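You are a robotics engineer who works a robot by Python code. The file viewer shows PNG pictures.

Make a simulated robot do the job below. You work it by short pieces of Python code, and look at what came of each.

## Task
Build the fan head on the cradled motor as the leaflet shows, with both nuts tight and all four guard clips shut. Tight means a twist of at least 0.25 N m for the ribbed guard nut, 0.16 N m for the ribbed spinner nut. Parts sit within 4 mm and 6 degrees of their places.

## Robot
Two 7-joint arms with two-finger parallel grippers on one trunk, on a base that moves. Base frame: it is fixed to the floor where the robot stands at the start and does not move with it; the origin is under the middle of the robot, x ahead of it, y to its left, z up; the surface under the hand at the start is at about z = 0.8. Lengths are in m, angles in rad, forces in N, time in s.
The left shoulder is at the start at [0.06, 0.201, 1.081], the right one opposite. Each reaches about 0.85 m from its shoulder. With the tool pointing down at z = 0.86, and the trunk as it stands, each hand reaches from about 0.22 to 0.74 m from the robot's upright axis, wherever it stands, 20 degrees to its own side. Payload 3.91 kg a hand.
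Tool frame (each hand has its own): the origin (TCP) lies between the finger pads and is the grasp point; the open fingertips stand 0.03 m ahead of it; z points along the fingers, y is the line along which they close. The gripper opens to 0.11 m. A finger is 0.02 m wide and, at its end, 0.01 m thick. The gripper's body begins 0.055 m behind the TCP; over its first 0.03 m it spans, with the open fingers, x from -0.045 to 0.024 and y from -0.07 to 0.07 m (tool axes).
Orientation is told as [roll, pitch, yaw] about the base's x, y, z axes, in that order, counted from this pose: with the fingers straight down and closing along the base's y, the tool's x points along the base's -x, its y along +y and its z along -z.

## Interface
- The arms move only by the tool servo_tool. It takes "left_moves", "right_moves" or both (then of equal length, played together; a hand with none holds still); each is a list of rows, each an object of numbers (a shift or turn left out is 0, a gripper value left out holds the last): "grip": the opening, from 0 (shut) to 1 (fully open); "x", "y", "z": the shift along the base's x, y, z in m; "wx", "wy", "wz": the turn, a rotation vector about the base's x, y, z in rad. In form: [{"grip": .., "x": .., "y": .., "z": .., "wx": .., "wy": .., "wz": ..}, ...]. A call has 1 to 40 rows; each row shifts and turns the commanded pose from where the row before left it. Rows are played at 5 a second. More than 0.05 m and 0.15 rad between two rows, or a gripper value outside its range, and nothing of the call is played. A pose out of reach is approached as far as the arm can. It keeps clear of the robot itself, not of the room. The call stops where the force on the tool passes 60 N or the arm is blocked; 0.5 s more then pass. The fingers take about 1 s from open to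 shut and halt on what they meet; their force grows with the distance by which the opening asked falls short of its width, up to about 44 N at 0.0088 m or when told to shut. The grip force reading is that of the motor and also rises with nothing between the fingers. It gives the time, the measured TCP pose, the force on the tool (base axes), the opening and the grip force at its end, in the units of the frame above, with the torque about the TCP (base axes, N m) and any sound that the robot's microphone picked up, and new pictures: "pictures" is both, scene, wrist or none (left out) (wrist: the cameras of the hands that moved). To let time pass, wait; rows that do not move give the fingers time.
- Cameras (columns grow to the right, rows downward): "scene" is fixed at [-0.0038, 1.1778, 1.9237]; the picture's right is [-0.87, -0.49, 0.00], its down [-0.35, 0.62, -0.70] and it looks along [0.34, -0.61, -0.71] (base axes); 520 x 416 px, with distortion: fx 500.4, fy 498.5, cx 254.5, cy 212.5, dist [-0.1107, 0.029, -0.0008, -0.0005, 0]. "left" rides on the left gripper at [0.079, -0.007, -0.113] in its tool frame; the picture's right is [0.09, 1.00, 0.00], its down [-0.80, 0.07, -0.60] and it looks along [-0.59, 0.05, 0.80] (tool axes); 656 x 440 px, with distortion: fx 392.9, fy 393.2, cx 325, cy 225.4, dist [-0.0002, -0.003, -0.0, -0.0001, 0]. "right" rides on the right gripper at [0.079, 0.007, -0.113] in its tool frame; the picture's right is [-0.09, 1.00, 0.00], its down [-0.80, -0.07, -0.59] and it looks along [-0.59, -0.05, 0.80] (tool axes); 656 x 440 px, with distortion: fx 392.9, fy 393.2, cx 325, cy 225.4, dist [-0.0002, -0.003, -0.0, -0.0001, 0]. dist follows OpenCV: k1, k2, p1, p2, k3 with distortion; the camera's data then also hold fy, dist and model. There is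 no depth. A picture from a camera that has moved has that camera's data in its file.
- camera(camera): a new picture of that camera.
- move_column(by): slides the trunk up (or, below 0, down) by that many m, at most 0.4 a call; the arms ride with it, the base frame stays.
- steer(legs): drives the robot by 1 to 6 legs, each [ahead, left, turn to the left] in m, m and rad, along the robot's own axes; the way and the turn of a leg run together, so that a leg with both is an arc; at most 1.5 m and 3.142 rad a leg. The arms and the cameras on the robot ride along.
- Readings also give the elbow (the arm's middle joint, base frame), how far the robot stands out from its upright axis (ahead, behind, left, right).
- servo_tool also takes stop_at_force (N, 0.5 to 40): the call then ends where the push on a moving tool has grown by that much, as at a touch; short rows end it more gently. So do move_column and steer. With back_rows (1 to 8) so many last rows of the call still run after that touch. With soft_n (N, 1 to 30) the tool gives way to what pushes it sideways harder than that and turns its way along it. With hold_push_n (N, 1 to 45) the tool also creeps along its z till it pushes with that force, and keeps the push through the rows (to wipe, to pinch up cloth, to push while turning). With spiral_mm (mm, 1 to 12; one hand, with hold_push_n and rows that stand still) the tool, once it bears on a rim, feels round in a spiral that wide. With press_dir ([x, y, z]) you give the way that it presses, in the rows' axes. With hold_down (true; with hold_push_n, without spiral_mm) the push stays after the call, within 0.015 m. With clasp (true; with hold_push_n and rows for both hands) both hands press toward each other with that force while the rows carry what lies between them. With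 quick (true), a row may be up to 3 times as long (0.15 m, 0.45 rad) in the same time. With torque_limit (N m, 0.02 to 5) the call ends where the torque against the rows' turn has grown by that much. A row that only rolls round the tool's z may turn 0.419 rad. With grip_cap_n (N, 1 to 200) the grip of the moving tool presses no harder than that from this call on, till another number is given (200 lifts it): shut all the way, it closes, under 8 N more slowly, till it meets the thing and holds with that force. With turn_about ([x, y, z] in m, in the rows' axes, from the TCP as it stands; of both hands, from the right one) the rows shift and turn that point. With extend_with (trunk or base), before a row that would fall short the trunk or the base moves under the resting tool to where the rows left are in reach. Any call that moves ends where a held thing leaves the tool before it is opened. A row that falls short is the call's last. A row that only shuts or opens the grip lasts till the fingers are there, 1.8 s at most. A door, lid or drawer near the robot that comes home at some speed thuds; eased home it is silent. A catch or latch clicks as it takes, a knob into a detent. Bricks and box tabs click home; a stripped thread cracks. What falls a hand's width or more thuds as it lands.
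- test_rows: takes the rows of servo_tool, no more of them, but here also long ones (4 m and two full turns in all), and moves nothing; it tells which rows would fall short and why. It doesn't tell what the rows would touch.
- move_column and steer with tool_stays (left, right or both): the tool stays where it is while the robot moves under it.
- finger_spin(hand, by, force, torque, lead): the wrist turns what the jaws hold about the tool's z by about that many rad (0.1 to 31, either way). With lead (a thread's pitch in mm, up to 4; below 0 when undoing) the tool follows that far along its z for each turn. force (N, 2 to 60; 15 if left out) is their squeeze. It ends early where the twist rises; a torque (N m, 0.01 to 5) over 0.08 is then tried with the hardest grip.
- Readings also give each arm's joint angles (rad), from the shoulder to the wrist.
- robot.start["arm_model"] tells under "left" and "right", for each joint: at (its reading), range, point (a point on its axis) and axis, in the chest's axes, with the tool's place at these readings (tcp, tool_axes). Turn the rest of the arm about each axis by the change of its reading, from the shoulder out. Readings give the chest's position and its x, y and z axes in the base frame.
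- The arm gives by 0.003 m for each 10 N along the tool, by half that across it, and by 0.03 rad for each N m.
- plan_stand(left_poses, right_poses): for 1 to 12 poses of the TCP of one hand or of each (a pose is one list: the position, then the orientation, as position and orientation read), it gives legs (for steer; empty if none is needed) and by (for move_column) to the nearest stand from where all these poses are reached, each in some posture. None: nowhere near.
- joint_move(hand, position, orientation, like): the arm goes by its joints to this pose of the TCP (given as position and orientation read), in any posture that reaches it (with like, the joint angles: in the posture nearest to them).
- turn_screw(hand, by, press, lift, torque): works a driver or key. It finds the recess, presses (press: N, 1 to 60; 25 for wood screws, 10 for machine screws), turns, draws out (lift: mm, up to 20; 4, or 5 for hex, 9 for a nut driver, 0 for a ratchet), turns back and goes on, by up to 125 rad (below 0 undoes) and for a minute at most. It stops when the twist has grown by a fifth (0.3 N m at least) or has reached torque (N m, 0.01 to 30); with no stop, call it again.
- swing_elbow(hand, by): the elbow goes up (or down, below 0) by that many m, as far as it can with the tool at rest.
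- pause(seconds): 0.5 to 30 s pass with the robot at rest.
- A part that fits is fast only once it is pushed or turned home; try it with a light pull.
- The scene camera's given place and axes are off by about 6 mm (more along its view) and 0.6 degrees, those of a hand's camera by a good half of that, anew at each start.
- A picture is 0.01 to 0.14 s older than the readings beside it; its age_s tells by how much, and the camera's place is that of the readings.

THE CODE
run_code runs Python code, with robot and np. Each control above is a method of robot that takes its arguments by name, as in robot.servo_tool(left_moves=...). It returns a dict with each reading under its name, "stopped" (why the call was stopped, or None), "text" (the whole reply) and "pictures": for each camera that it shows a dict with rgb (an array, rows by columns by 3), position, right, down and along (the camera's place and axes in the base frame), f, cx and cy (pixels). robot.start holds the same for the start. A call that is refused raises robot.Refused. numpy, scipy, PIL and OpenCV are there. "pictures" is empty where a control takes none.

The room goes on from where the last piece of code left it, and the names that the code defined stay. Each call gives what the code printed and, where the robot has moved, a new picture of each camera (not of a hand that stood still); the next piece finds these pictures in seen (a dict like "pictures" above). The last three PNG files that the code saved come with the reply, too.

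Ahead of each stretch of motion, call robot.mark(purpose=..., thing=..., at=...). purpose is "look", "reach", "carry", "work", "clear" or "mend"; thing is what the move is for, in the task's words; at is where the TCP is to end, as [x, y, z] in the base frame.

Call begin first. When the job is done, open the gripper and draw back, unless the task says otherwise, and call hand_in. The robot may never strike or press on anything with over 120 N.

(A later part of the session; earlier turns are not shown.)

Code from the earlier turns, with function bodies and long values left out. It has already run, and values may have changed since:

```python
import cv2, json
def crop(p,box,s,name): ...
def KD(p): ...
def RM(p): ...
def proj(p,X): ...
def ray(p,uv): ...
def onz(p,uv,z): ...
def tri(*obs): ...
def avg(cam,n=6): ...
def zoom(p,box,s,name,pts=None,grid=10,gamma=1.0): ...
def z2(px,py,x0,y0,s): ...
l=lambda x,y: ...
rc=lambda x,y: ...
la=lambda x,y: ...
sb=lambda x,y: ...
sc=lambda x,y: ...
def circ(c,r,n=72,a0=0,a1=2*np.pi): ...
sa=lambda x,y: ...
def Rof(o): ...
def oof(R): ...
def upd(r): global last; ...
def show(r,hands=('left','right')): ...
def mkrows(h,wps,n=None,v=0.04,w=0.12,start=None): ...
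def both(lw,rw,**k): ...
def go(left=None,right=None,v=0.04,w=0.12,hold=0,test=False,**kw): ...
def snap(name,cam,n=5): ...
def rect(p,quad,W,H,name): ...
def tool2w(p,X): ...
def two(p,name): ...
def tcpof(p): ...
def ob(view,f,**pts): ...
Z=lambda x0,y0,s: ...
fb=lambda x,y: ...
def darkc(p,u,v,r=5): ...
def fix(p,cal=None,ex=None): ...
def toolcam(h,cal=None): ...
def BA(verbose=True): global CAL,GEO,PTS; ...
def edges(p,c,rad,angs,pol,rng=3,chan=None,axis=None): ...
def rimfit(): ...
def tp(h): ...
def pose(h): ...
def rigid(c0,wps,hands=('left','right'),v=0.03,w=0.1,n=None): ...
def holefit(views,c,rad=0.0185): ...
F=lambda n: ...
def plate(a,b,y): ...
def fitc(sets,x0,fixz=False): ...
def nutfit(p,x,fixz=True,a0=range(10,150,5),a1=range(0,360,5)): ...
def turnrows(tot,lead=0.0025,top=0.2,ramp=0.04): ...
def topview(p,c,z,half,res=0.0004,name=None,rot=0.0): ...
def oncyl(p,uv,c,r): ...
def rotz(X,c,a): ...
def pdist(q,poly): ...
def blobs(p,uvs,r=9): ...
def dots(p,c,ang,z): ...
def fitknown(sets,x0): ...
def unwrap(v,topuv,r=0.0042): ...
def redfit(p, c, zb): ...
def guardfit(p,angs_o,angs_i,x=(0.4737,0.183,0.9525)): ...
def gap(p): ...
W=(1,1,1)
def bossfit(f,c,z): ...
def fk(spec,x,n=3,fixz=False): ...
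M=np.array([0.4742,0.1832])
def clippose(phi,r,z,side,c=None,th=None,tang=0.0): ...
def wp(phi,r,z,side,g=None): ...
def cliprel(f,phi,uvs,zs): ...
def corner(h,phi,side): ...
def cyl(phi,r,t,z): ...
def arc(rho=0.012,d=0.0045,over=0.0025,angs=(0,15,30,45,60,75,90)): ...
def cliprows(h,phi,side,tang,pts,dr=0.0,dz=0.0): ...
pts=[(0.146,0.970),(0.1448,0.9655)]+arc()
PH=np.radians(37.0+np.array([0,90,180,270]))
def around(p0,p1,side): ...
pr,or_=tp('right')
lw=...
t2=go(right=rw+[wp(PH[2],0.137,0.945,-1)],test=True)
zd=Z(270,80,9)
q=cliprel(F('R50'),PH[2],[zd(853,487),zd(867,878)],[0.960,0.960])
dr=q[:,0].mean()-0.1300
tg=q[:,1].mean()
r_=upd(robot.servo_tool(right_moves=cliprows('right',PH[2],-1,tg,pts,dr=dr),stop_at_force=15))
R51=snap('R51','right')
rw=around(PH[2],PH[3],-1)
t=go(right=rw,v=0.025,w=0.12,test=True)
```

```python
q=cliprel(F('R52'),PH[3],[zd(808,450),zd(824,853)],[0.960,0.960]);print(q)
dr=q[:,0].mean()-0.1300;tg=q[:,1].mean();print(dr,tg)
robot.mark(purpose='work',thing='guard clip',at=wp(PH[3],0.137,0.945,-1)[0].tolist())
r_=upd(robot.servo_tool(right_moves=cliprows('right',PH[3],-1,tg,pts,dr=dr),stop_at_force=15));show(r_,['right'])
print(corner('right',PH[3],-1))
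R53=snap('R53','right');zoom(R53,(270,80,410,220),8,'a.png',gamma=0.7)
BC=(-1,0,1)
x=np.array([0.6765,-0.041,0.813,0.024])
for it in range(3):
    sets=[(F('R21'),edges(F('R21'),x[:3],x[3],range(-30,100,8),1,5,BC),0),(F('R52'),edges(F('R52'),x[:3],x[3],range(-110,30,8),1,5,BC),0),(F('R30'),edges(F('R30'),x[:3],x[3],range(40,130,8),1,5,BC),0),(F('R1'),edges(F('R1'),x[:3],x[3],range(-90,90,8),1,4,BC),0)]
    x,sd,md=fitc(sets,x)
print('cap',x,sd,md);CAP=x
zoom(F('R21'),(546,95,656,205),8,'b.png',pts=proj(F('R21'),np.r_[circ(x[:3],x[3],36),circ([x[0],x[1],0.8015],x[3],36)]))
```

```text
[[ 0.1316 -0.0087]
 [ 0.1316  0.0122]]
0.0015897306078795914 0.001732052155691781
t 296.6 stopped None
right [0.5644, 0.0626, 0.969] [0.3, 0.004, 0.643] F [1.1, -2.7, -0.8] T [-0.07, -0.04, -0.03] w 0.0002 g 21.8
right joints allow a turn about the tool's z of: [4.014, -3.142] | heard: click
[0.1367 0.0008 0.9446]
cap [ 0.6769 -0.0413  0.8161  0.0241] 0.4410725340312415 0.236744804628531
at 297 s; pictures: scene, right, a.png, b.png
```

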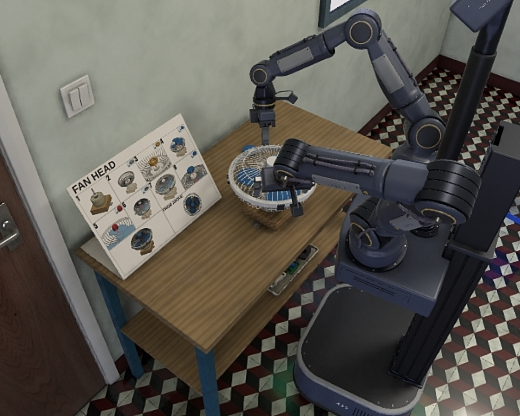

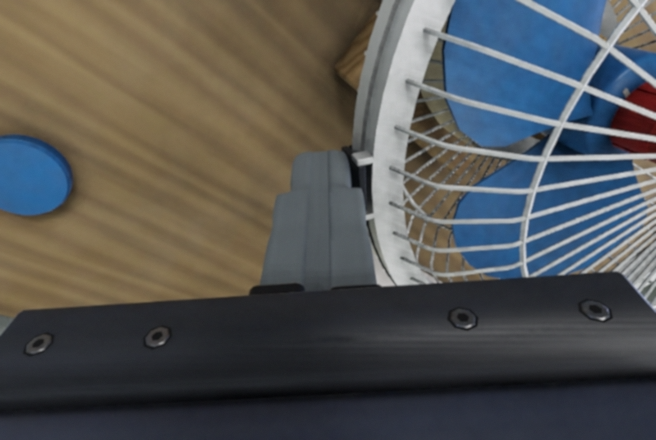

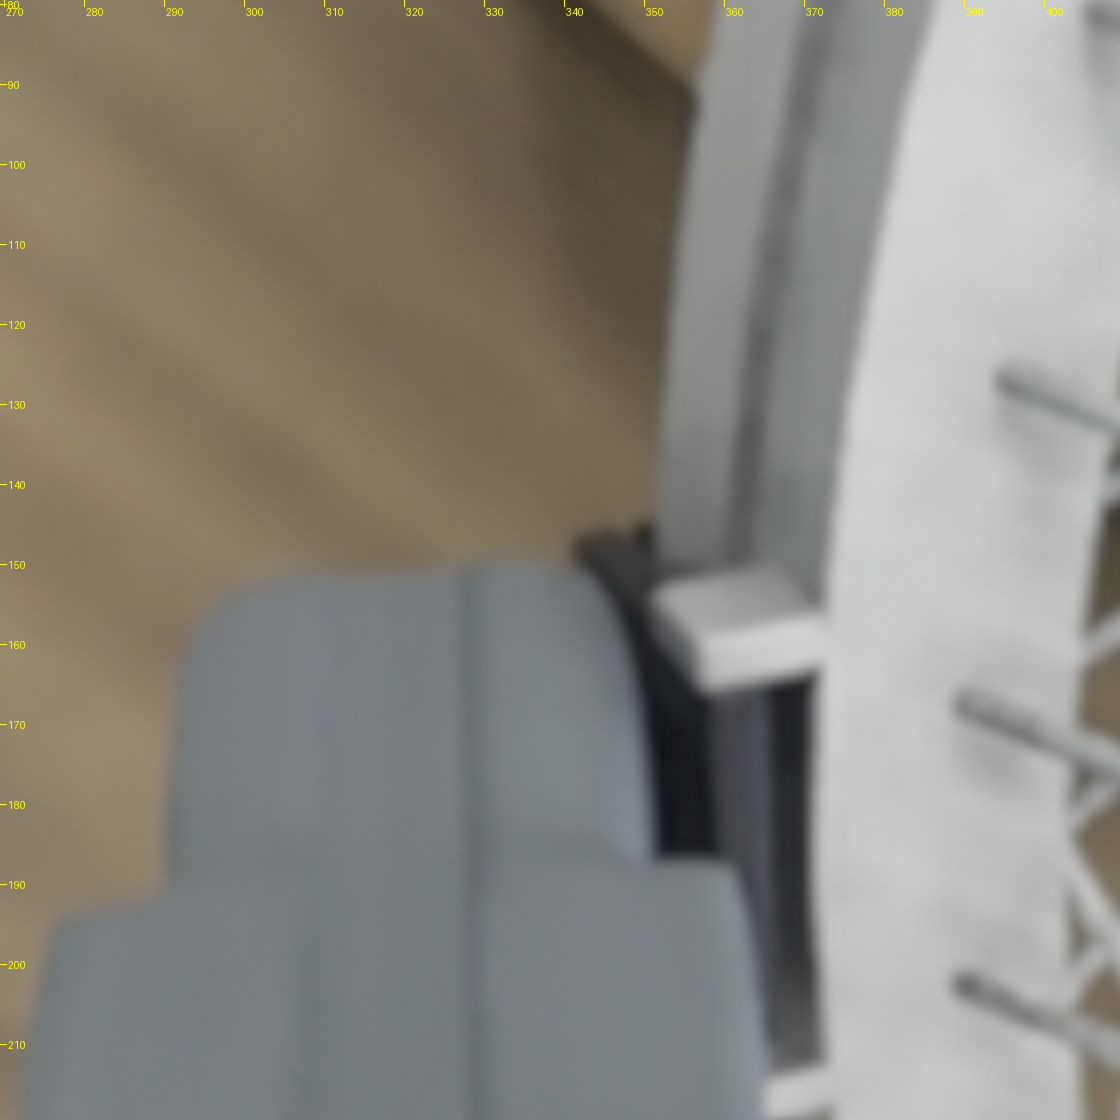

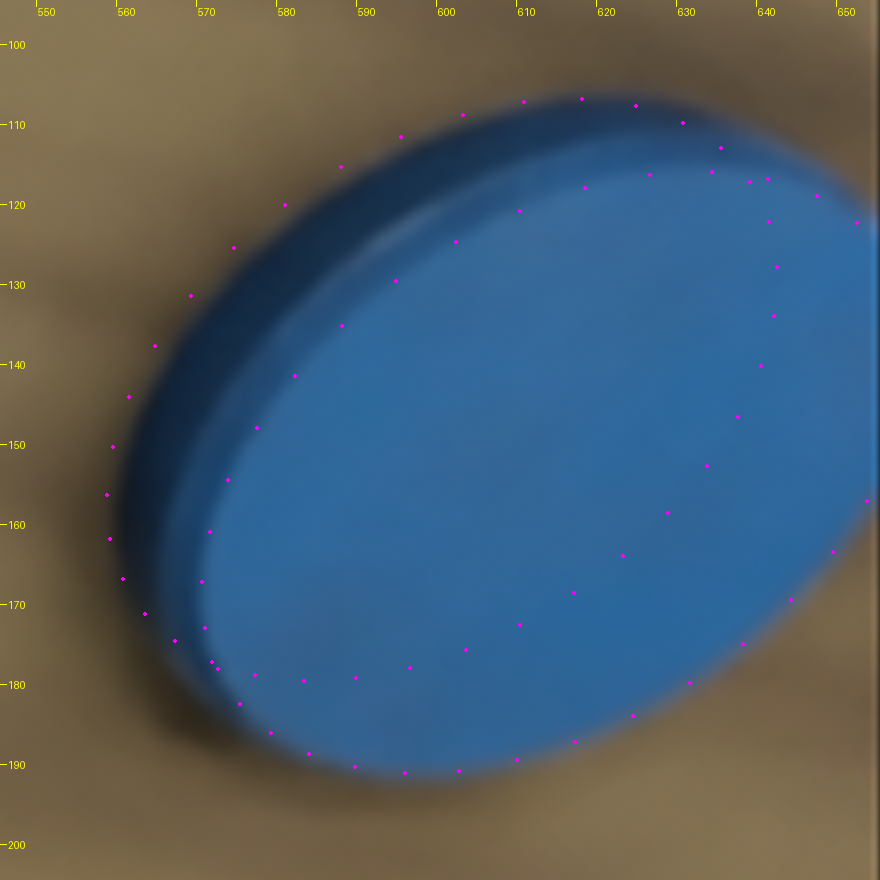

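```python
rw=[wp(PH[3],0.155,0.95,-1),([0.625,0.005,0.965],[0.17,0,0.64],0.09),([0.668,-0.036,0.92],[0.02,0,0.62],0.09),([0.6765,-0.0413,0.87],[0,0,0.62],0.09)]
t=go(right=rw,v=0.025,test=True)
if 'short' not in t:
    robot.mark(purpose='reach',thing='blue cap',at=[0.677,-0.0413,0.835])
    go(right=rw,v=0.025)
    R54=snap('R54','right');p,o=tp('right')
    def capfit(f,c,z):
        x=np.array([c[0],c[1],z,0.0238]);a=np.degrees(oof(tcpof(f)[1])[2])
        for it in range(3): x,sd,md=fitc([(f,edges(f,x[:3],x[3],np.arange(a-62,a+63,5),1,7,BC),0),(f,edges(f,x[:3],x[3],np.arange(a+135,a+226,5),1,3,W),0)],x,fixz=True)
        return x,sd
    x,sd=capfit(F('R54'),CAP,0.8145);print(p,o,x,sd,x[:3]-p)
    zoom(R54,(240,70,400,230),6,'a.png',pts=proj(F('R54'),np.r_[circ(x[:3],x[3],36),circ([x[0],x[1],0.8015],0.0255,36)]))
```

```text
10 every row is in reach
t 299.1 stopped None
right [0.674, -0.0439, 0.8689] [0.009, 0.0, 0.618] F [-0.6, 0.1, -0.4] T [0.01, 0.01, -0.05] w 0.0899 g 0.0
right joints allow a turn about the tool's z of: [4.014, -2.793]
[ 0.6751 -0.0407  0.8682] [ 0.0073 -0.0016  0.6176] [ 0.6761 -0.0401  0.8145  0.0242] 0.043608343304236026 [ 0.001   0.0006 -0.0537]
at 299 s; pictures: scene, right, a.png
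```

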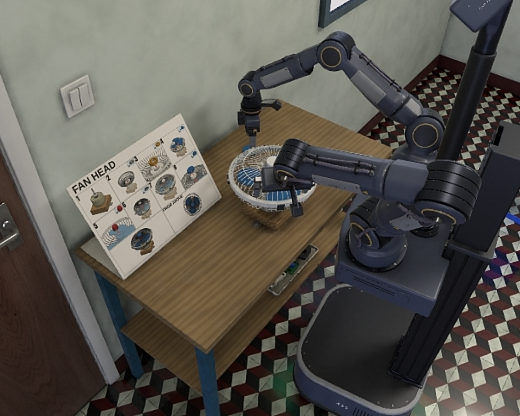

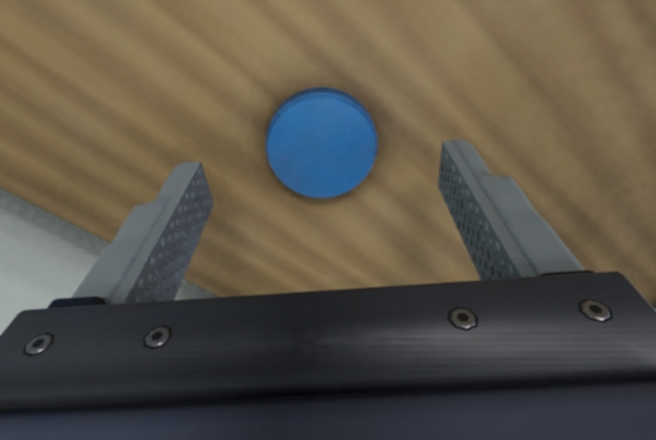

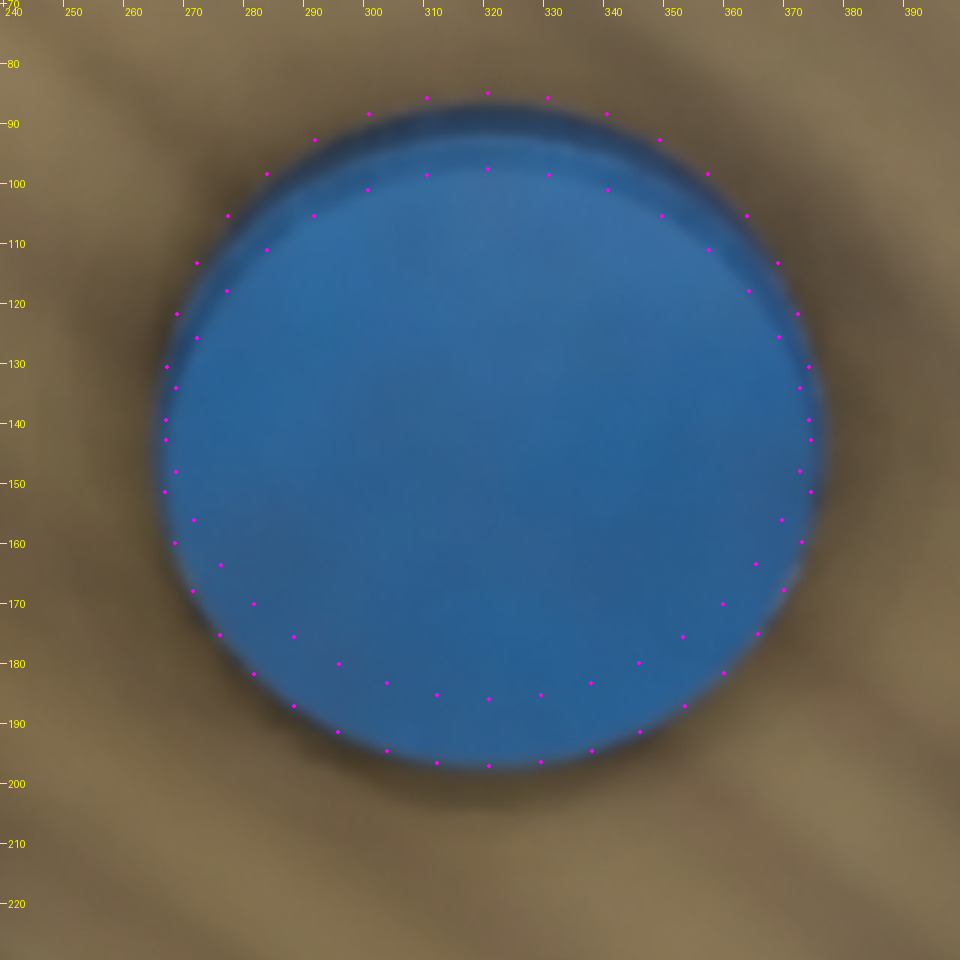

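```python
rows=[dict(x=0.0008,y=0.0005,z=-0.005,wx=-0.004)]+[dict(z=-0.005)]*5+[dict(z=-0.0035)]
r_=upd(robot.servo_tool(right_moves=rows,stop_at_force=3));show(r_,['right'])
R55=snap('R55','right');p,o=tp('right');x,sd=capfit(F('R55'),x,0.8145);print(p,o,x,sd,x[:3]-p)
if abs(r_['right_contact_force'][2])<2 and np.linalg.norm((x[:3]-p)[:2])<0.003 and p[2]<0.8375:
    r_=upd(robot.servo_tool(right_moves=[dict(grip=0.3)],grip_cap_n=30));show(r_,['right'])
    R56=snap('R56','right');p,o=tp('right');x,sd=capfit(F('R56'),x,0.8145);print(p,o,x,sd,x[:3]-p);CAPREL=(x[:3]-p)@Rof(o)
```

```text
t 301.0 stopped None
right [0.674, -0.04, 0.8364] [0.001, 0.002, 0.617] F [-0.1, 0.9, -0.3] T [-0.02, 0.0, -0.01] w 0.0899 g 0.1
right joints allow a turn about the tool's z of: [4.014, -2.793]
[ 0.6762 -0.0396  0.8371] [-0.0018 -0.0002  0.617 ] [ 0.6769 -0.0412  0.8145  0.0243] 0.043003720905997994 [ 0.0008 -0.0016 -0.0226]
t 302.9 stopped None
right [0.6741, -0.0403, 0.8364] [0.001, 0.004, 0.617] F [0.6, 0.0, 0.8] T [0.0, 0.0, -0.05] w 0.0506 g 29.2
right joints allow a turn about the tool's z of: [4.014, -2.793]
[ 0.6763 -0.0398  0.8371] [-0.0016  0.0016  0.6174] [ 0.676  -0.0399  0.8145  0.0243] 0.05134443739101567 [-0.0002 -0.     -0.0226]
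at 303 s; pictures: scene, right
```

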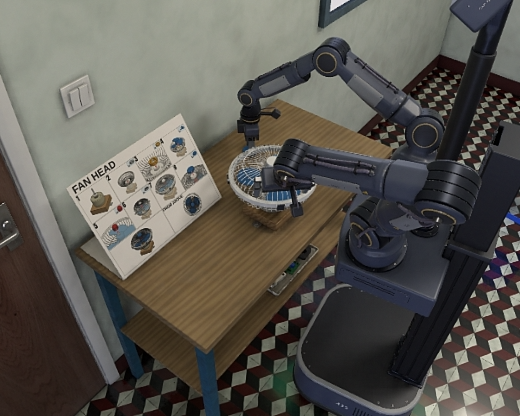

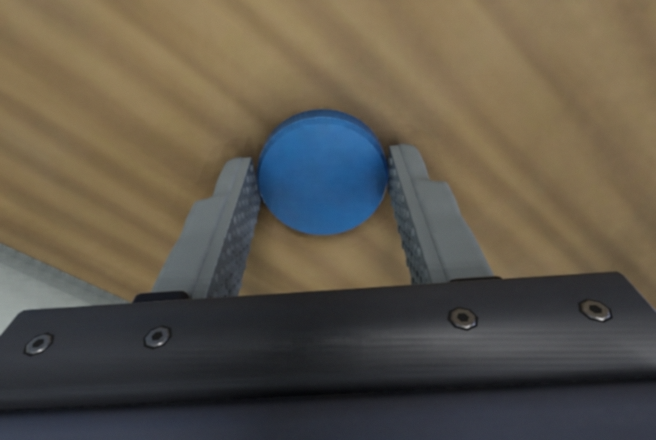

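```python
rw=[([0.673,-0.037,0.89],[0,0,0.62],None),([0.635,0.005,1.02],None,None),([0.555,0.095,1.072],None,None),([M[0]+0.003,M[1]-0.003,1.068],None,None),([M[0],M[1],1.053],None,None)]
t=go(right=rw,v=0.035,test=True)
if 'short' not in t:
    robot.mark(purpose='carry',thing='blue cap',at=[M[0],M[1],1.031])
    go(right=rw,v=0.035)
    R57=snap('R57','right');L57=snap('L57','left');p,o=tp('right');x,sd=capfit(F('R57'),p,p[2]-0.0226);print(p,o,x,sd,x[:3]-p)
    zoom(R57,(240,70,400,250),6,'a.png');zoom(L57,(240,170,360,270),9,'b.png')
```

```text
15 every row is in reach
t 307.0 stopped None
right [0.4719, 0.1818, 1.0524] [0.001, 0.004, 0.617] F [-0.6, 0.0, 0.4] T [0.0, 0.02, -0.01] w 0.0506 g 29.2
right joints allow a turn about the tool's z of: [3.84, -3.665]
[0.4738 0.1835 1.0539] [-0.      0.0005  0.6177] [0.4734 0.1835 1.0313 0.0242] 0.15298263264898834 [-0.0003 -0.     -0.0226]
at 307 s; pictures: scene, right, a.png, b.png
```

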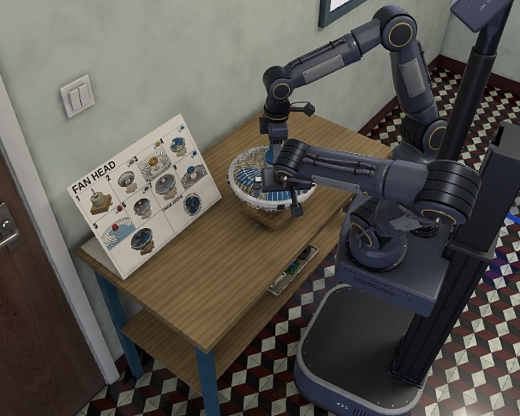

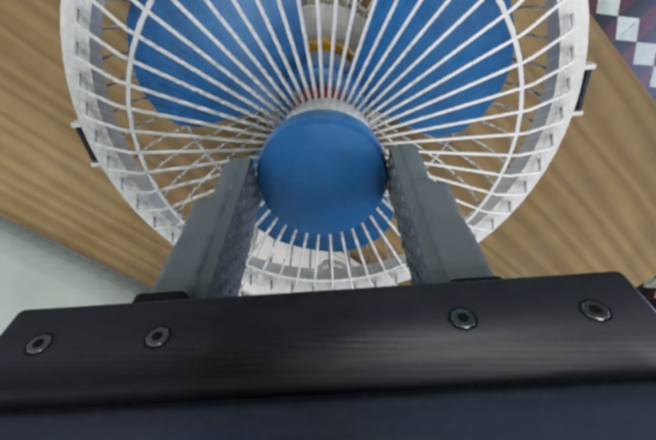

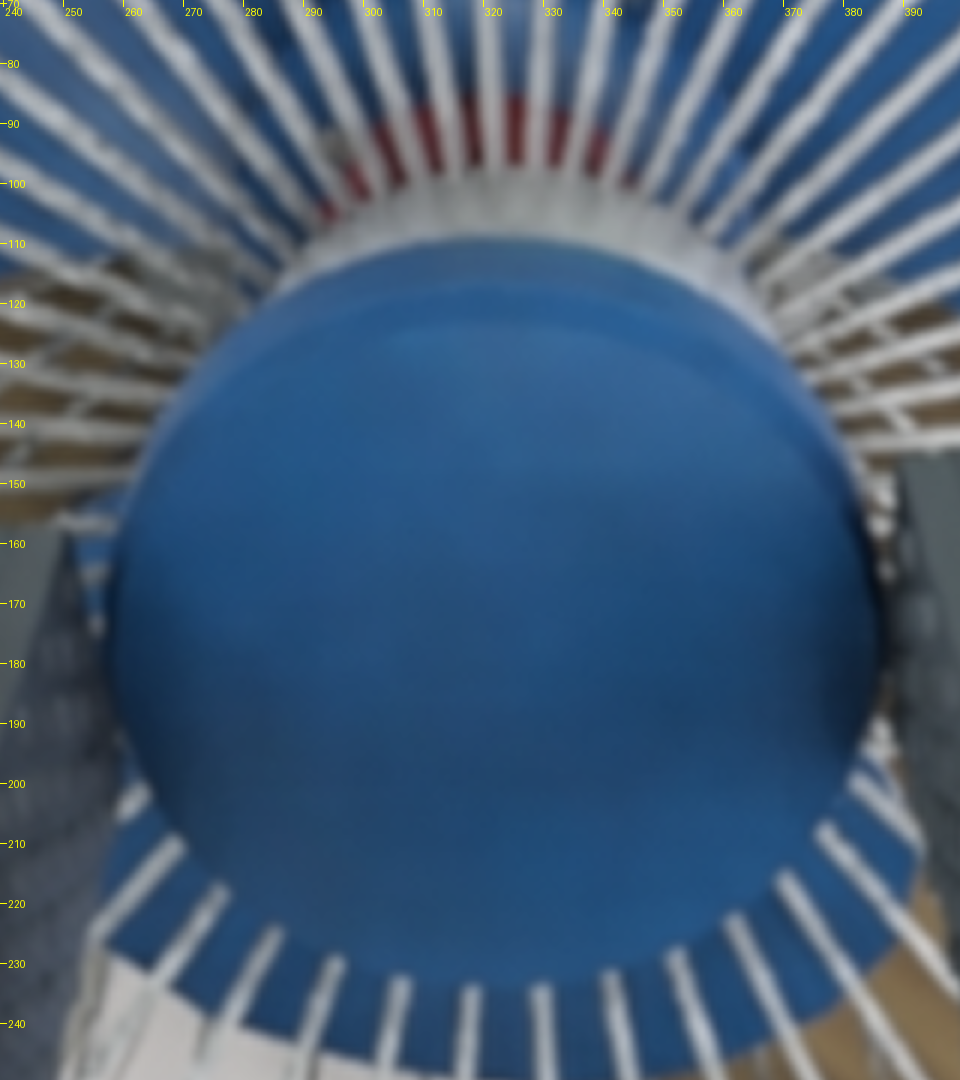

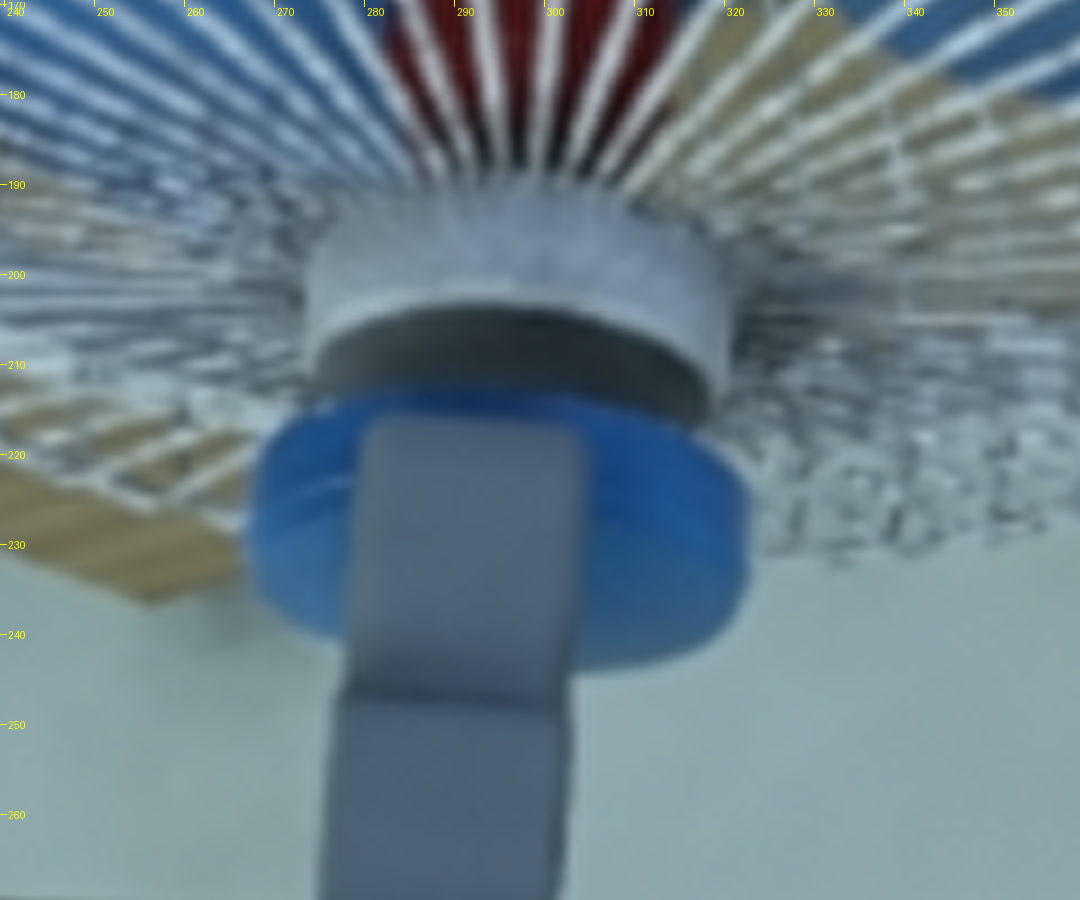

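```python
f=F('L57');ze=Z(240,170,9)
def az(uv):
    d=ray(f,[uv])[0];return np.arctan2(d[1],d[0])
ab=(az(ze(305,305))+az(ze(733,345)))/2;ac=(az(ze(247,520))+az(ze(752,545)))/2;D=np.linalg.norm(M-f['position'][:2])
print('boss minus cap, along',np.degrees(ab)+90,'deg:',(ab-ac)*D)
fr=fk([(F('R57'),0.1302,0,list(range(85,118,2))+list(range(136,150,2))+list(range(-80,-62,2))+list(range(-44,-15,2)),1,5,None)],[0.474,0.183,0.961]);print(fr,fr[0][:2]-x[:2])
b=fitknown([(F('R57'),[Z(240,70,6)(*q) for q in[(332,222),(362,198),(398,182),(436,172),(475,166),(517,166),(556,168),(595,175),(632,190),(672,210),(700,230)]],0.022,0)],[0.474,0.183,0.994]);print(b)
zoom(R57,(40,0,620,300),2.4,'a.png',pts=proj(F('R57'),circ(fr[0],0.1302)),grid=20)
```

```text
boss minus cap, along 34.133454323071845 deg: 0.00017859584843678085
(array([0.4742, 0.1852, 0.9616]), np.float64(0.12), np.float64(0.05), [44]) [0.0008 0.0018]
(array([0.4725, 0.184 , 0.9983]), np.float64(0.09518675996117475), np.float64(0.040638868275971046))
at 307 s; pictures: a.png
```

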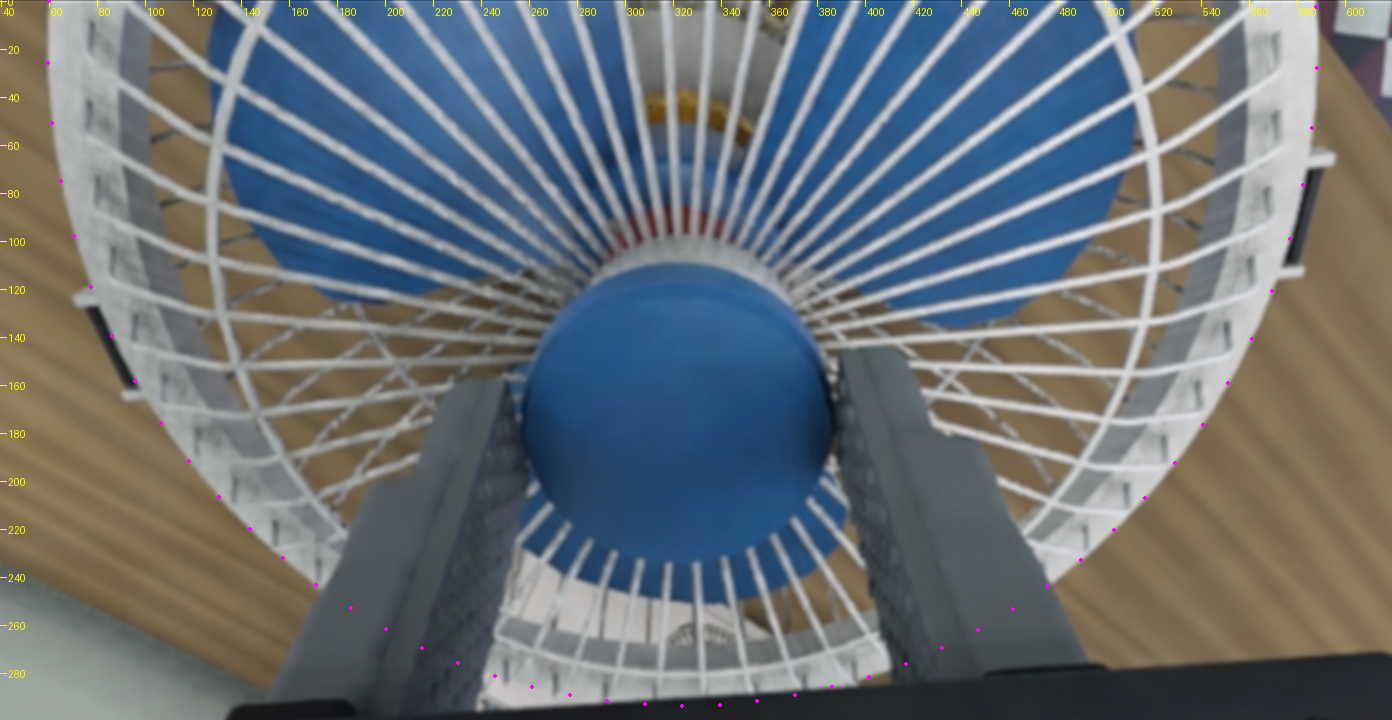

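```python
rows=[dict(x=-0.0003,y=0.001,z=-0.003)]+[dict(z=-0.003)]*3+[dict(z=-0.002)]*7
r_=upd(robot.servo_tool(right_moves=rows,stop_at_force=6));show(r_,['right'])
R58=snap('R58','right');L58=snap('L58','left');p,o=tp('right');x,sd=capfit(F('R58'),p,p[2]-0.0226);print(p,o,x,sd,x[:3]-p)
zoom(R58,(240,70,400,250),5,'a.png');zoom(L58,(240,170,360,270),9,'b.png')
```

```text
t 309.7 stopped stopped in row 11 (right hand): the force on the tool changed by as much as was asked; the commanded pose now lies on the row's line, as far along as the tool got
right [0.4719, 0.1841, 1.0331] [-0.002, 0.004, 0.617] F [-0.2, -1.7, 0.5] T [0.01, 0.0, -0.03] w 0.0506 g 28.9
right joints allow a turn about the tool's z of: [3.84, -3.665] | stopped in row 11 (right hand): the force on the tool changed by as much as was asked; the commanded pose now lies on the row's line, as far along as the tool got
[0.4745 0.1853 1.0324] [-0.0014  0.0026  0.6173] [0.4741 0.1853 1.0098 0.0242] 0.10664618308555636 [-0.0003 -0.0001 -0.0226]
at 310 s; pictures: scene, right, a.png, b.png
```

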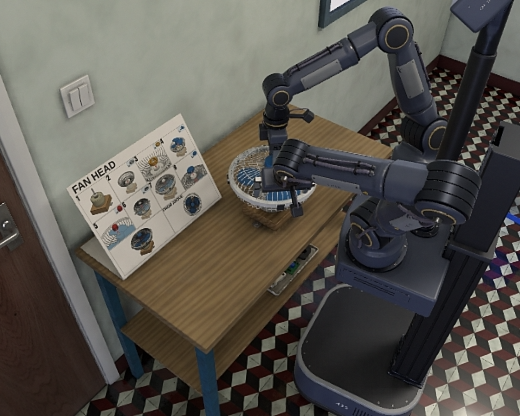

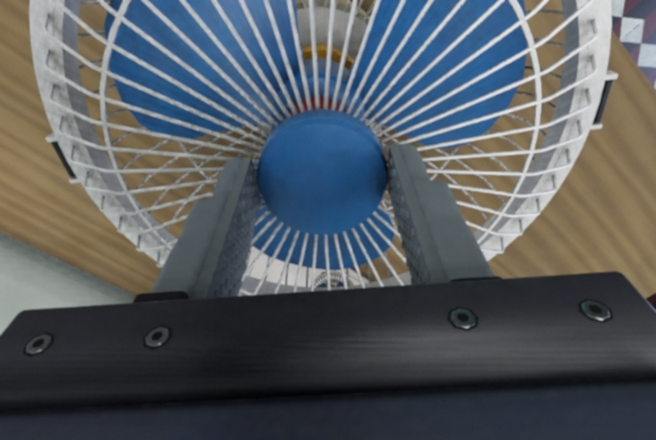

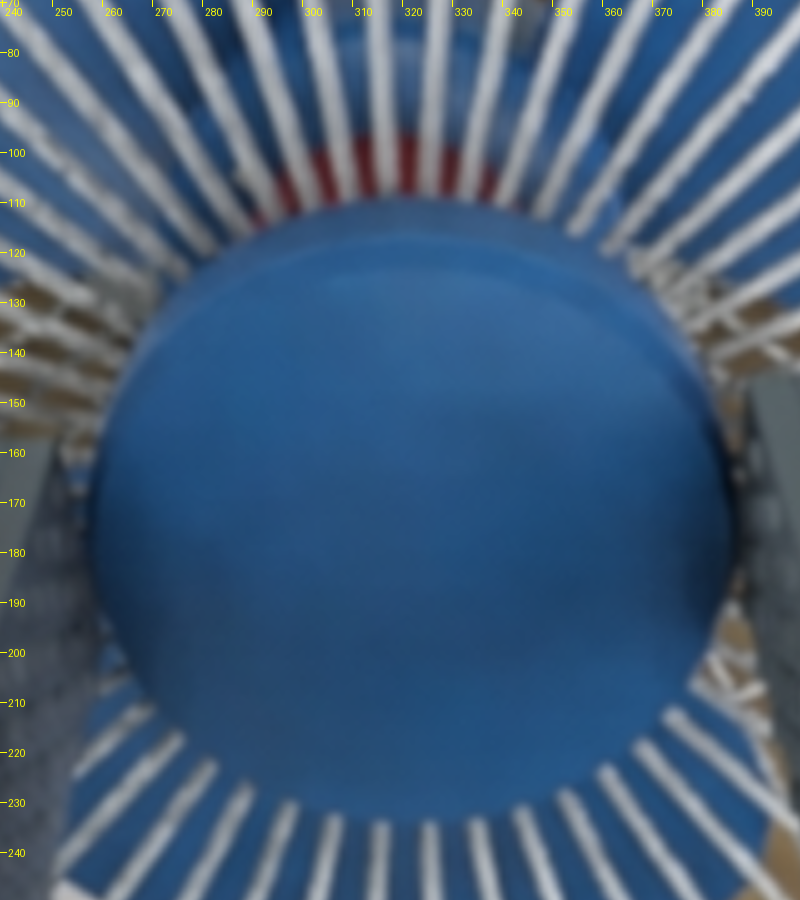

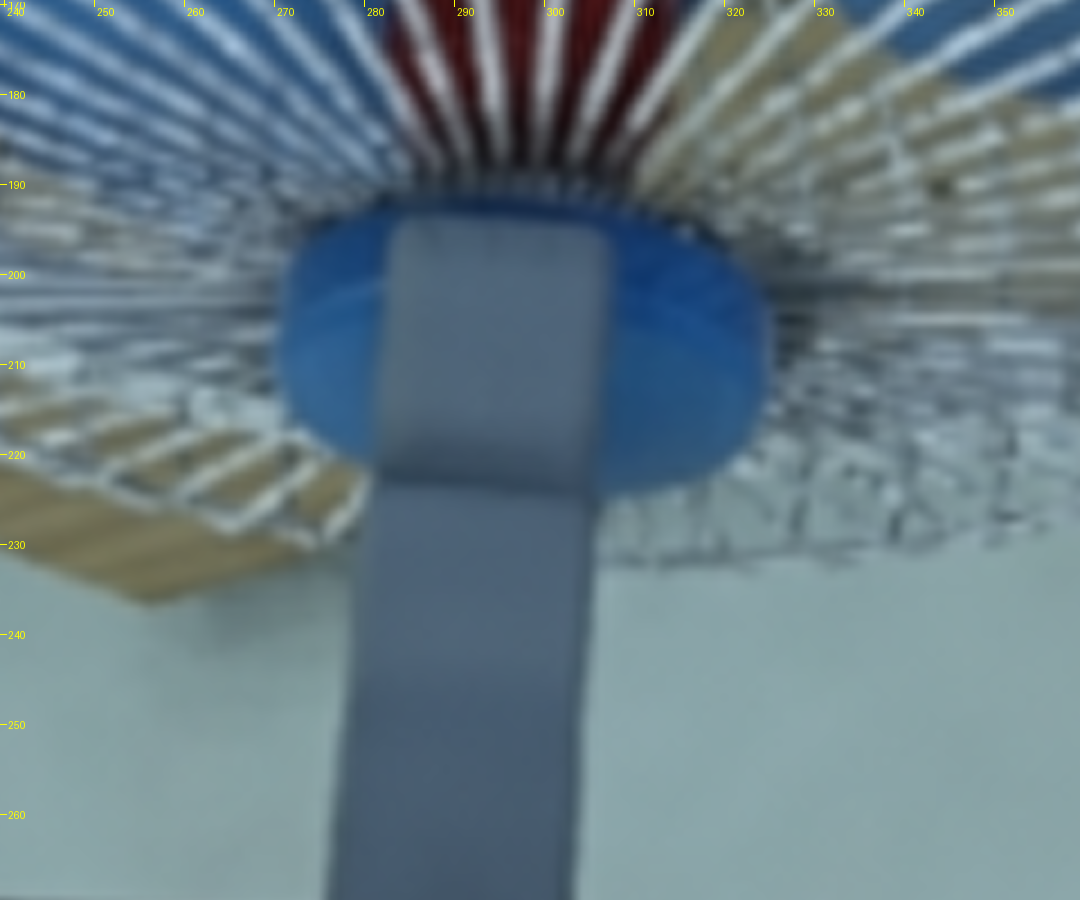

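```python
robot.mark(purpose='work',thing='blue cap',at=[0.474,0.185,1.03])
rows=[dict(z=-0.0015,y=-0.0003)]+[dict(z=-0.0015)]*4+[dict(x=0.0),dict(x=0.0)]
r_=upd(robot.servo_tool(right_moves=rows,grip_cap_n=200));show(r_,['right'])
R59=snap('R59','right');L59=snap('L59','left');p,o=tp('right');x,sd=capfit(F('R59'),p,p[2]-0.0226);print(p,o,x,sd,x[:3]-p)
zoom(L59,(240,170,360,270),9,'b.png')
```

```text
t 311.1 stopped None
right [0.4715, 0.1836, 1.0328] [0.0, -0.001, 0.618] F [-0.6, -0.7, 16.9] T [-0.03, -0.01, -0.01] w 0.0503 g 43.1
right joints allow a turn about the tool's z of: [3.84, -3.665] | heard: snap
[0.4737 0.1851 1.0325] [ 0.0007 -0.0071  0.6185] [0.4735 0.1852 1.0099 0.0242] 0.08875880602323395 [-0.0002  0.0001 -0.0226]
at 311 s; pictures: scene, b.png
```

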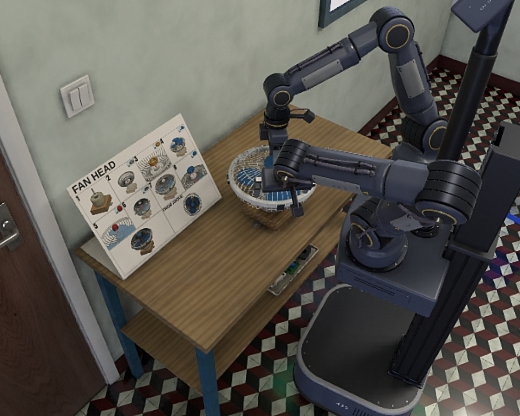

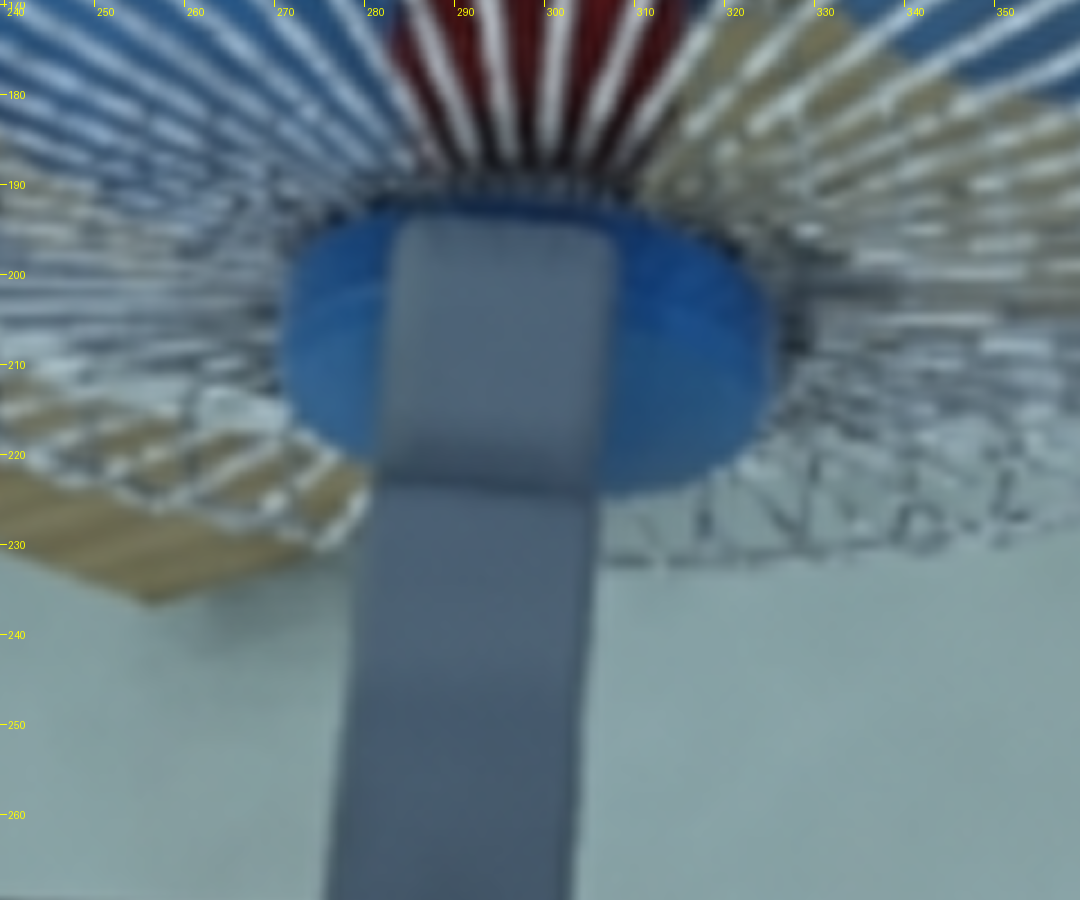

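```python
r_=upd(robot.servo_tool(right_moves=[dict(z=0.003),dict(z=0.003),dict(z=0.001),dict(x=0.0),dict(x=0.0)]));show(r_,['right'])
if r_['right_contact_force'][2]>-2.5:
    r_=upd(robot.servo_tool(right_moves=[dict(z=0.0012),dict(x=0.0),dict(x=0.0)]));show(r_,['right'])
L60=snap('L60','left');print(tp('right'));zoom(L60,(240,170,360,270),9,'b.png')
if r_['right_contact_force'][2]<-2.5:
    robot.mark(purpose='clear',thing='blue cap',at=[0.42,0.12,1.17])
    r_=upd(robot.servo_tool(right_moves=[dict(grip=1.0)]));show(r_,['right'])
    p,o=tp('right')
    if r_['right_gripper_width']>0.07:
        go(right=[(p+[0,0,0.05],None,None),([0.43,0.14,1.17],[0,0,0.55],None)],v=0.03)
        R61=snap('R61','right');L61=snap('L61','left');S61=snap('S61','scene')
        zoom(R61,(130,0,520,290),3.3,'a.png',grid=20);zoom(L61,(140,20,470,260),4,'c.png',grid=20)
```

```text
t 312.2 stopped None
right [0.4728, 0.1842, 1.0328] [0.0, 0.002, 0.617] F [-0.8, 0.9, 1.0] T [0.04, 0.03, 0.02] w 0.0503 g 43.2
right joints allow a turn about the tool's z of: [3.84, -3.665]
t 312.9 stopped None
right [0.4729, 0.1843, 1.0328] [0.0, 0.002, 0.617] F [-0.4, -1.0, -1.6] T [0.01, 0.0, 0.0] w 0.0503 g 43.1
right joints allow a turn about the tool's z of: [3.84, -3.665]
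(array([0.474 , 0.1827, 1.0329]), array([-0.0003,  0.001 ,  0.6185]))
at 313 s; pictures: scene, b.png
```

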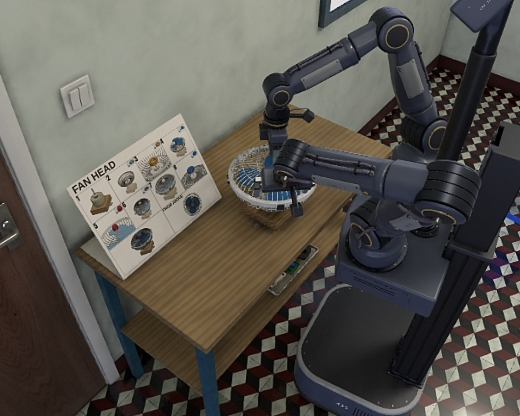

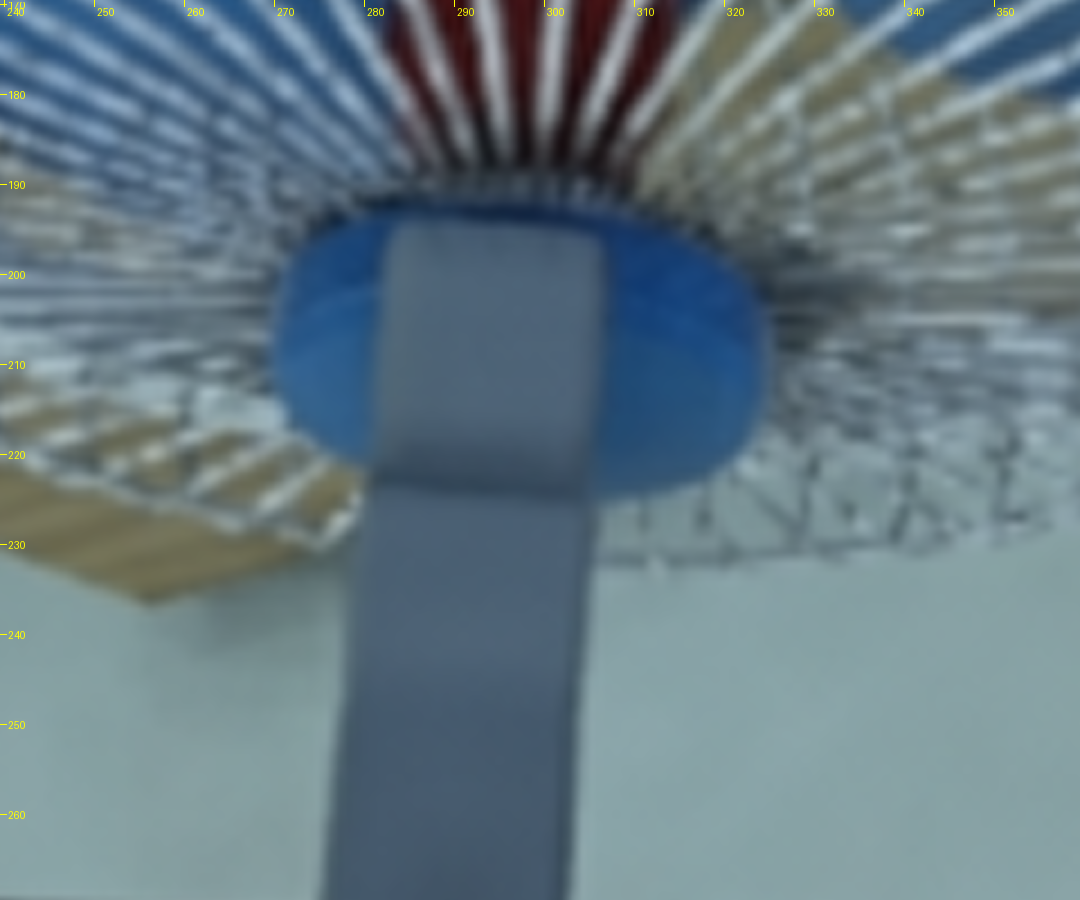

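```python
r_=upd(robot.servo_tool(right_moves=[dict(z=0.001),dict(x=0.0),dict(x=0.0)]));show(r_,['right'])
if r_['right_contact_force'][2]<-2.5:
    robot.mark(purpose='clear',thing='blue cap',at=[0.43,0.14,1.17])
    r_=upd(robot.servo_tool(right_moves=[dict(grip=1.0)]));show(r_,['right'])
    p,o=tp('right')
    if r_['right_gripper_width']>0.07:
        go(right=[(p+[0,0,0.05],None,None),([0.43,0.14,1.17],[0,0,0.55],None)],v=0.03)
        R61=snap('R61','right');L61=snap('L61','left');S61=snap('S61','scene')
        zoom(R61,(130,0,520,290),3.3,'a.png',grid=20);zoom(L61,(140,20,470,260),4,'c.png',grid=20);zoom(S61,(210,125,340,240),8,'b.png')
```

```text
t 313.6 stopped None
right [0.4712, 0.1835, 1.0334] [0.0, 0.003, 0.617] F [0.7, -0.3, -1.7] T [-0.02, 0.03, -0.02] w 0.0503 g 43.9
right joints allow a turn about the tool's z of: [3.84, -3.665]
at 314 s; pictures: scene
```

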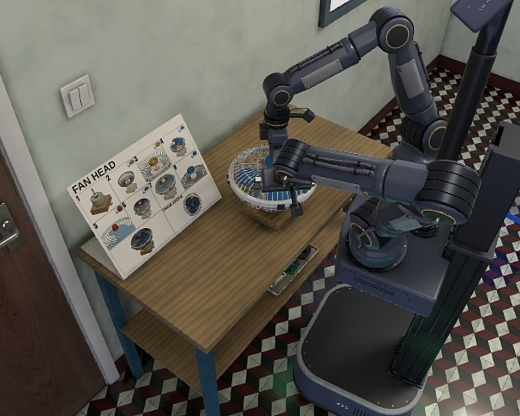

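```python
L61=snap('L61','left',8)
def shift(a,b,box):
    x0,y0,x1,y1=box;A=a['rgb'][y0:y1,x0:x1].mean(2).astype(np.float32);B=b['rgb'][y0:y1,x0:x1].mean(2).astype(np.float32)
    w=np.eye(2,3,dtype=np.float32);_,w=cv2.findTransformECC(A,B,w,cv2.MOTION_TRANSLATION,(3,100,1e-6),None,3);return w[:,2].round(2)
for n,b in(('cap',(268,196,330,228)),('front wires',(230,110,350,165)),('rear wires',(220,36,280,52)),('leaflet',(485,70,560,135))):
    print(n,shift(L59,L60,b),shift(L59,L61,b))
zoom(L61,(230,25,370,105),9,'a.png');zoom(L59,(230,25,370,105),9,'b.png')
```

```text
cap [-0.59  0.05] [-1.57  0.86]
front wires [-0.53 -0.31] [-1.34  0.34]
rear wires [-0.9 -0.8] [-1.15 -0.73]
leaflet [-0.31 -0.21] [-0.48 -0.16]
at 314 s; pictures: a.png, b.png
```

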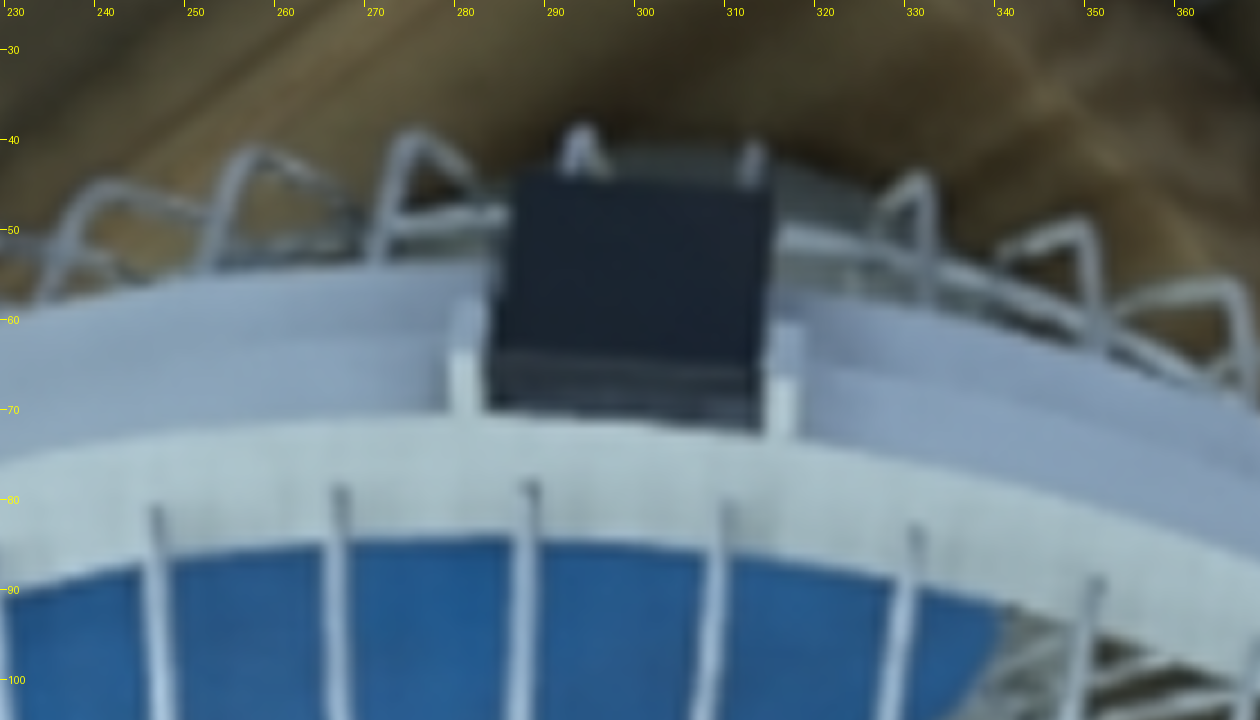

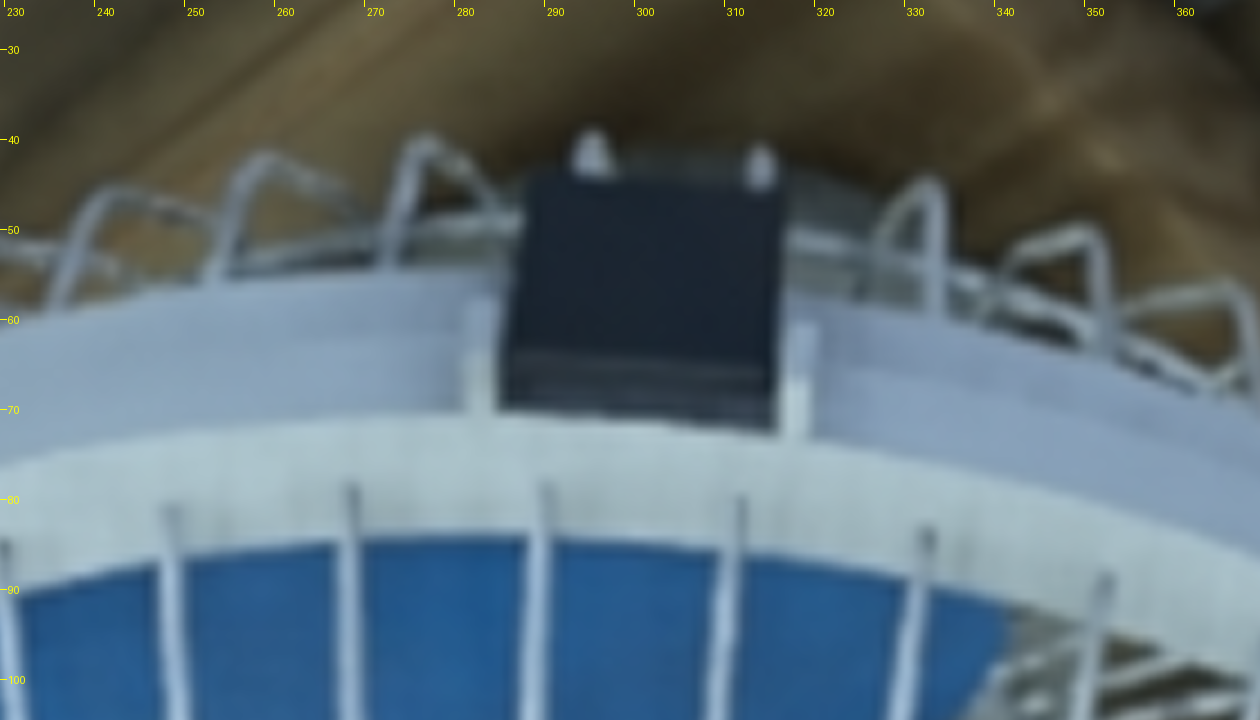

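```python
robot.mark(purpose='clear',thing='blue cap',at=[0.43,0.14,1.17])
r_=upd(robot.servo_tool(right_moves=[dict(z=-0.002),dict(grip=1.0)]));show(r_,['right'])
p,o=tp('right')
if r_['right_gripper_width']>0.07:
    go(right=[(p+[0,0,0.05],None,None),([0.43,0.14,1.17],[0,0,0.55],None)],v=0.03)
    R62=snap('R62','right');L62=snap('L62','left');S62=snap('S62','scene')
    zoom(R62,(130,0,520,290),3.3,'a.png',grid=20);zoom(L62,(140,20,470,260),4,'c.png',grid=20);zoom(S62,(210,125,340,240),8,'b.png')
```

```text
t 315.0 stopped None
right [0.4722, 0.1828, 1.0316] [0.0, -0.003, 0.618] F [0.0, -0.8, 0.3] T [0.0, 0.0, -0.01] w 0.11 g 0.2
right joints allow a turn about the tool's z of: [3.84, -3.665]
t 317.5 stopped None
right [0.4265, 0.1379, 1.1719] [0.002, 0.002, 0.556] F [-0.6, -0.6, 0.1] T [0.04, -0.01, -0.01] w 0.11 g 0.1
right joints allow a turn about the tool's z of: [3.84, -3.316]
at 318 s; pictures: scene, right, a.png, c.png, b.png
```

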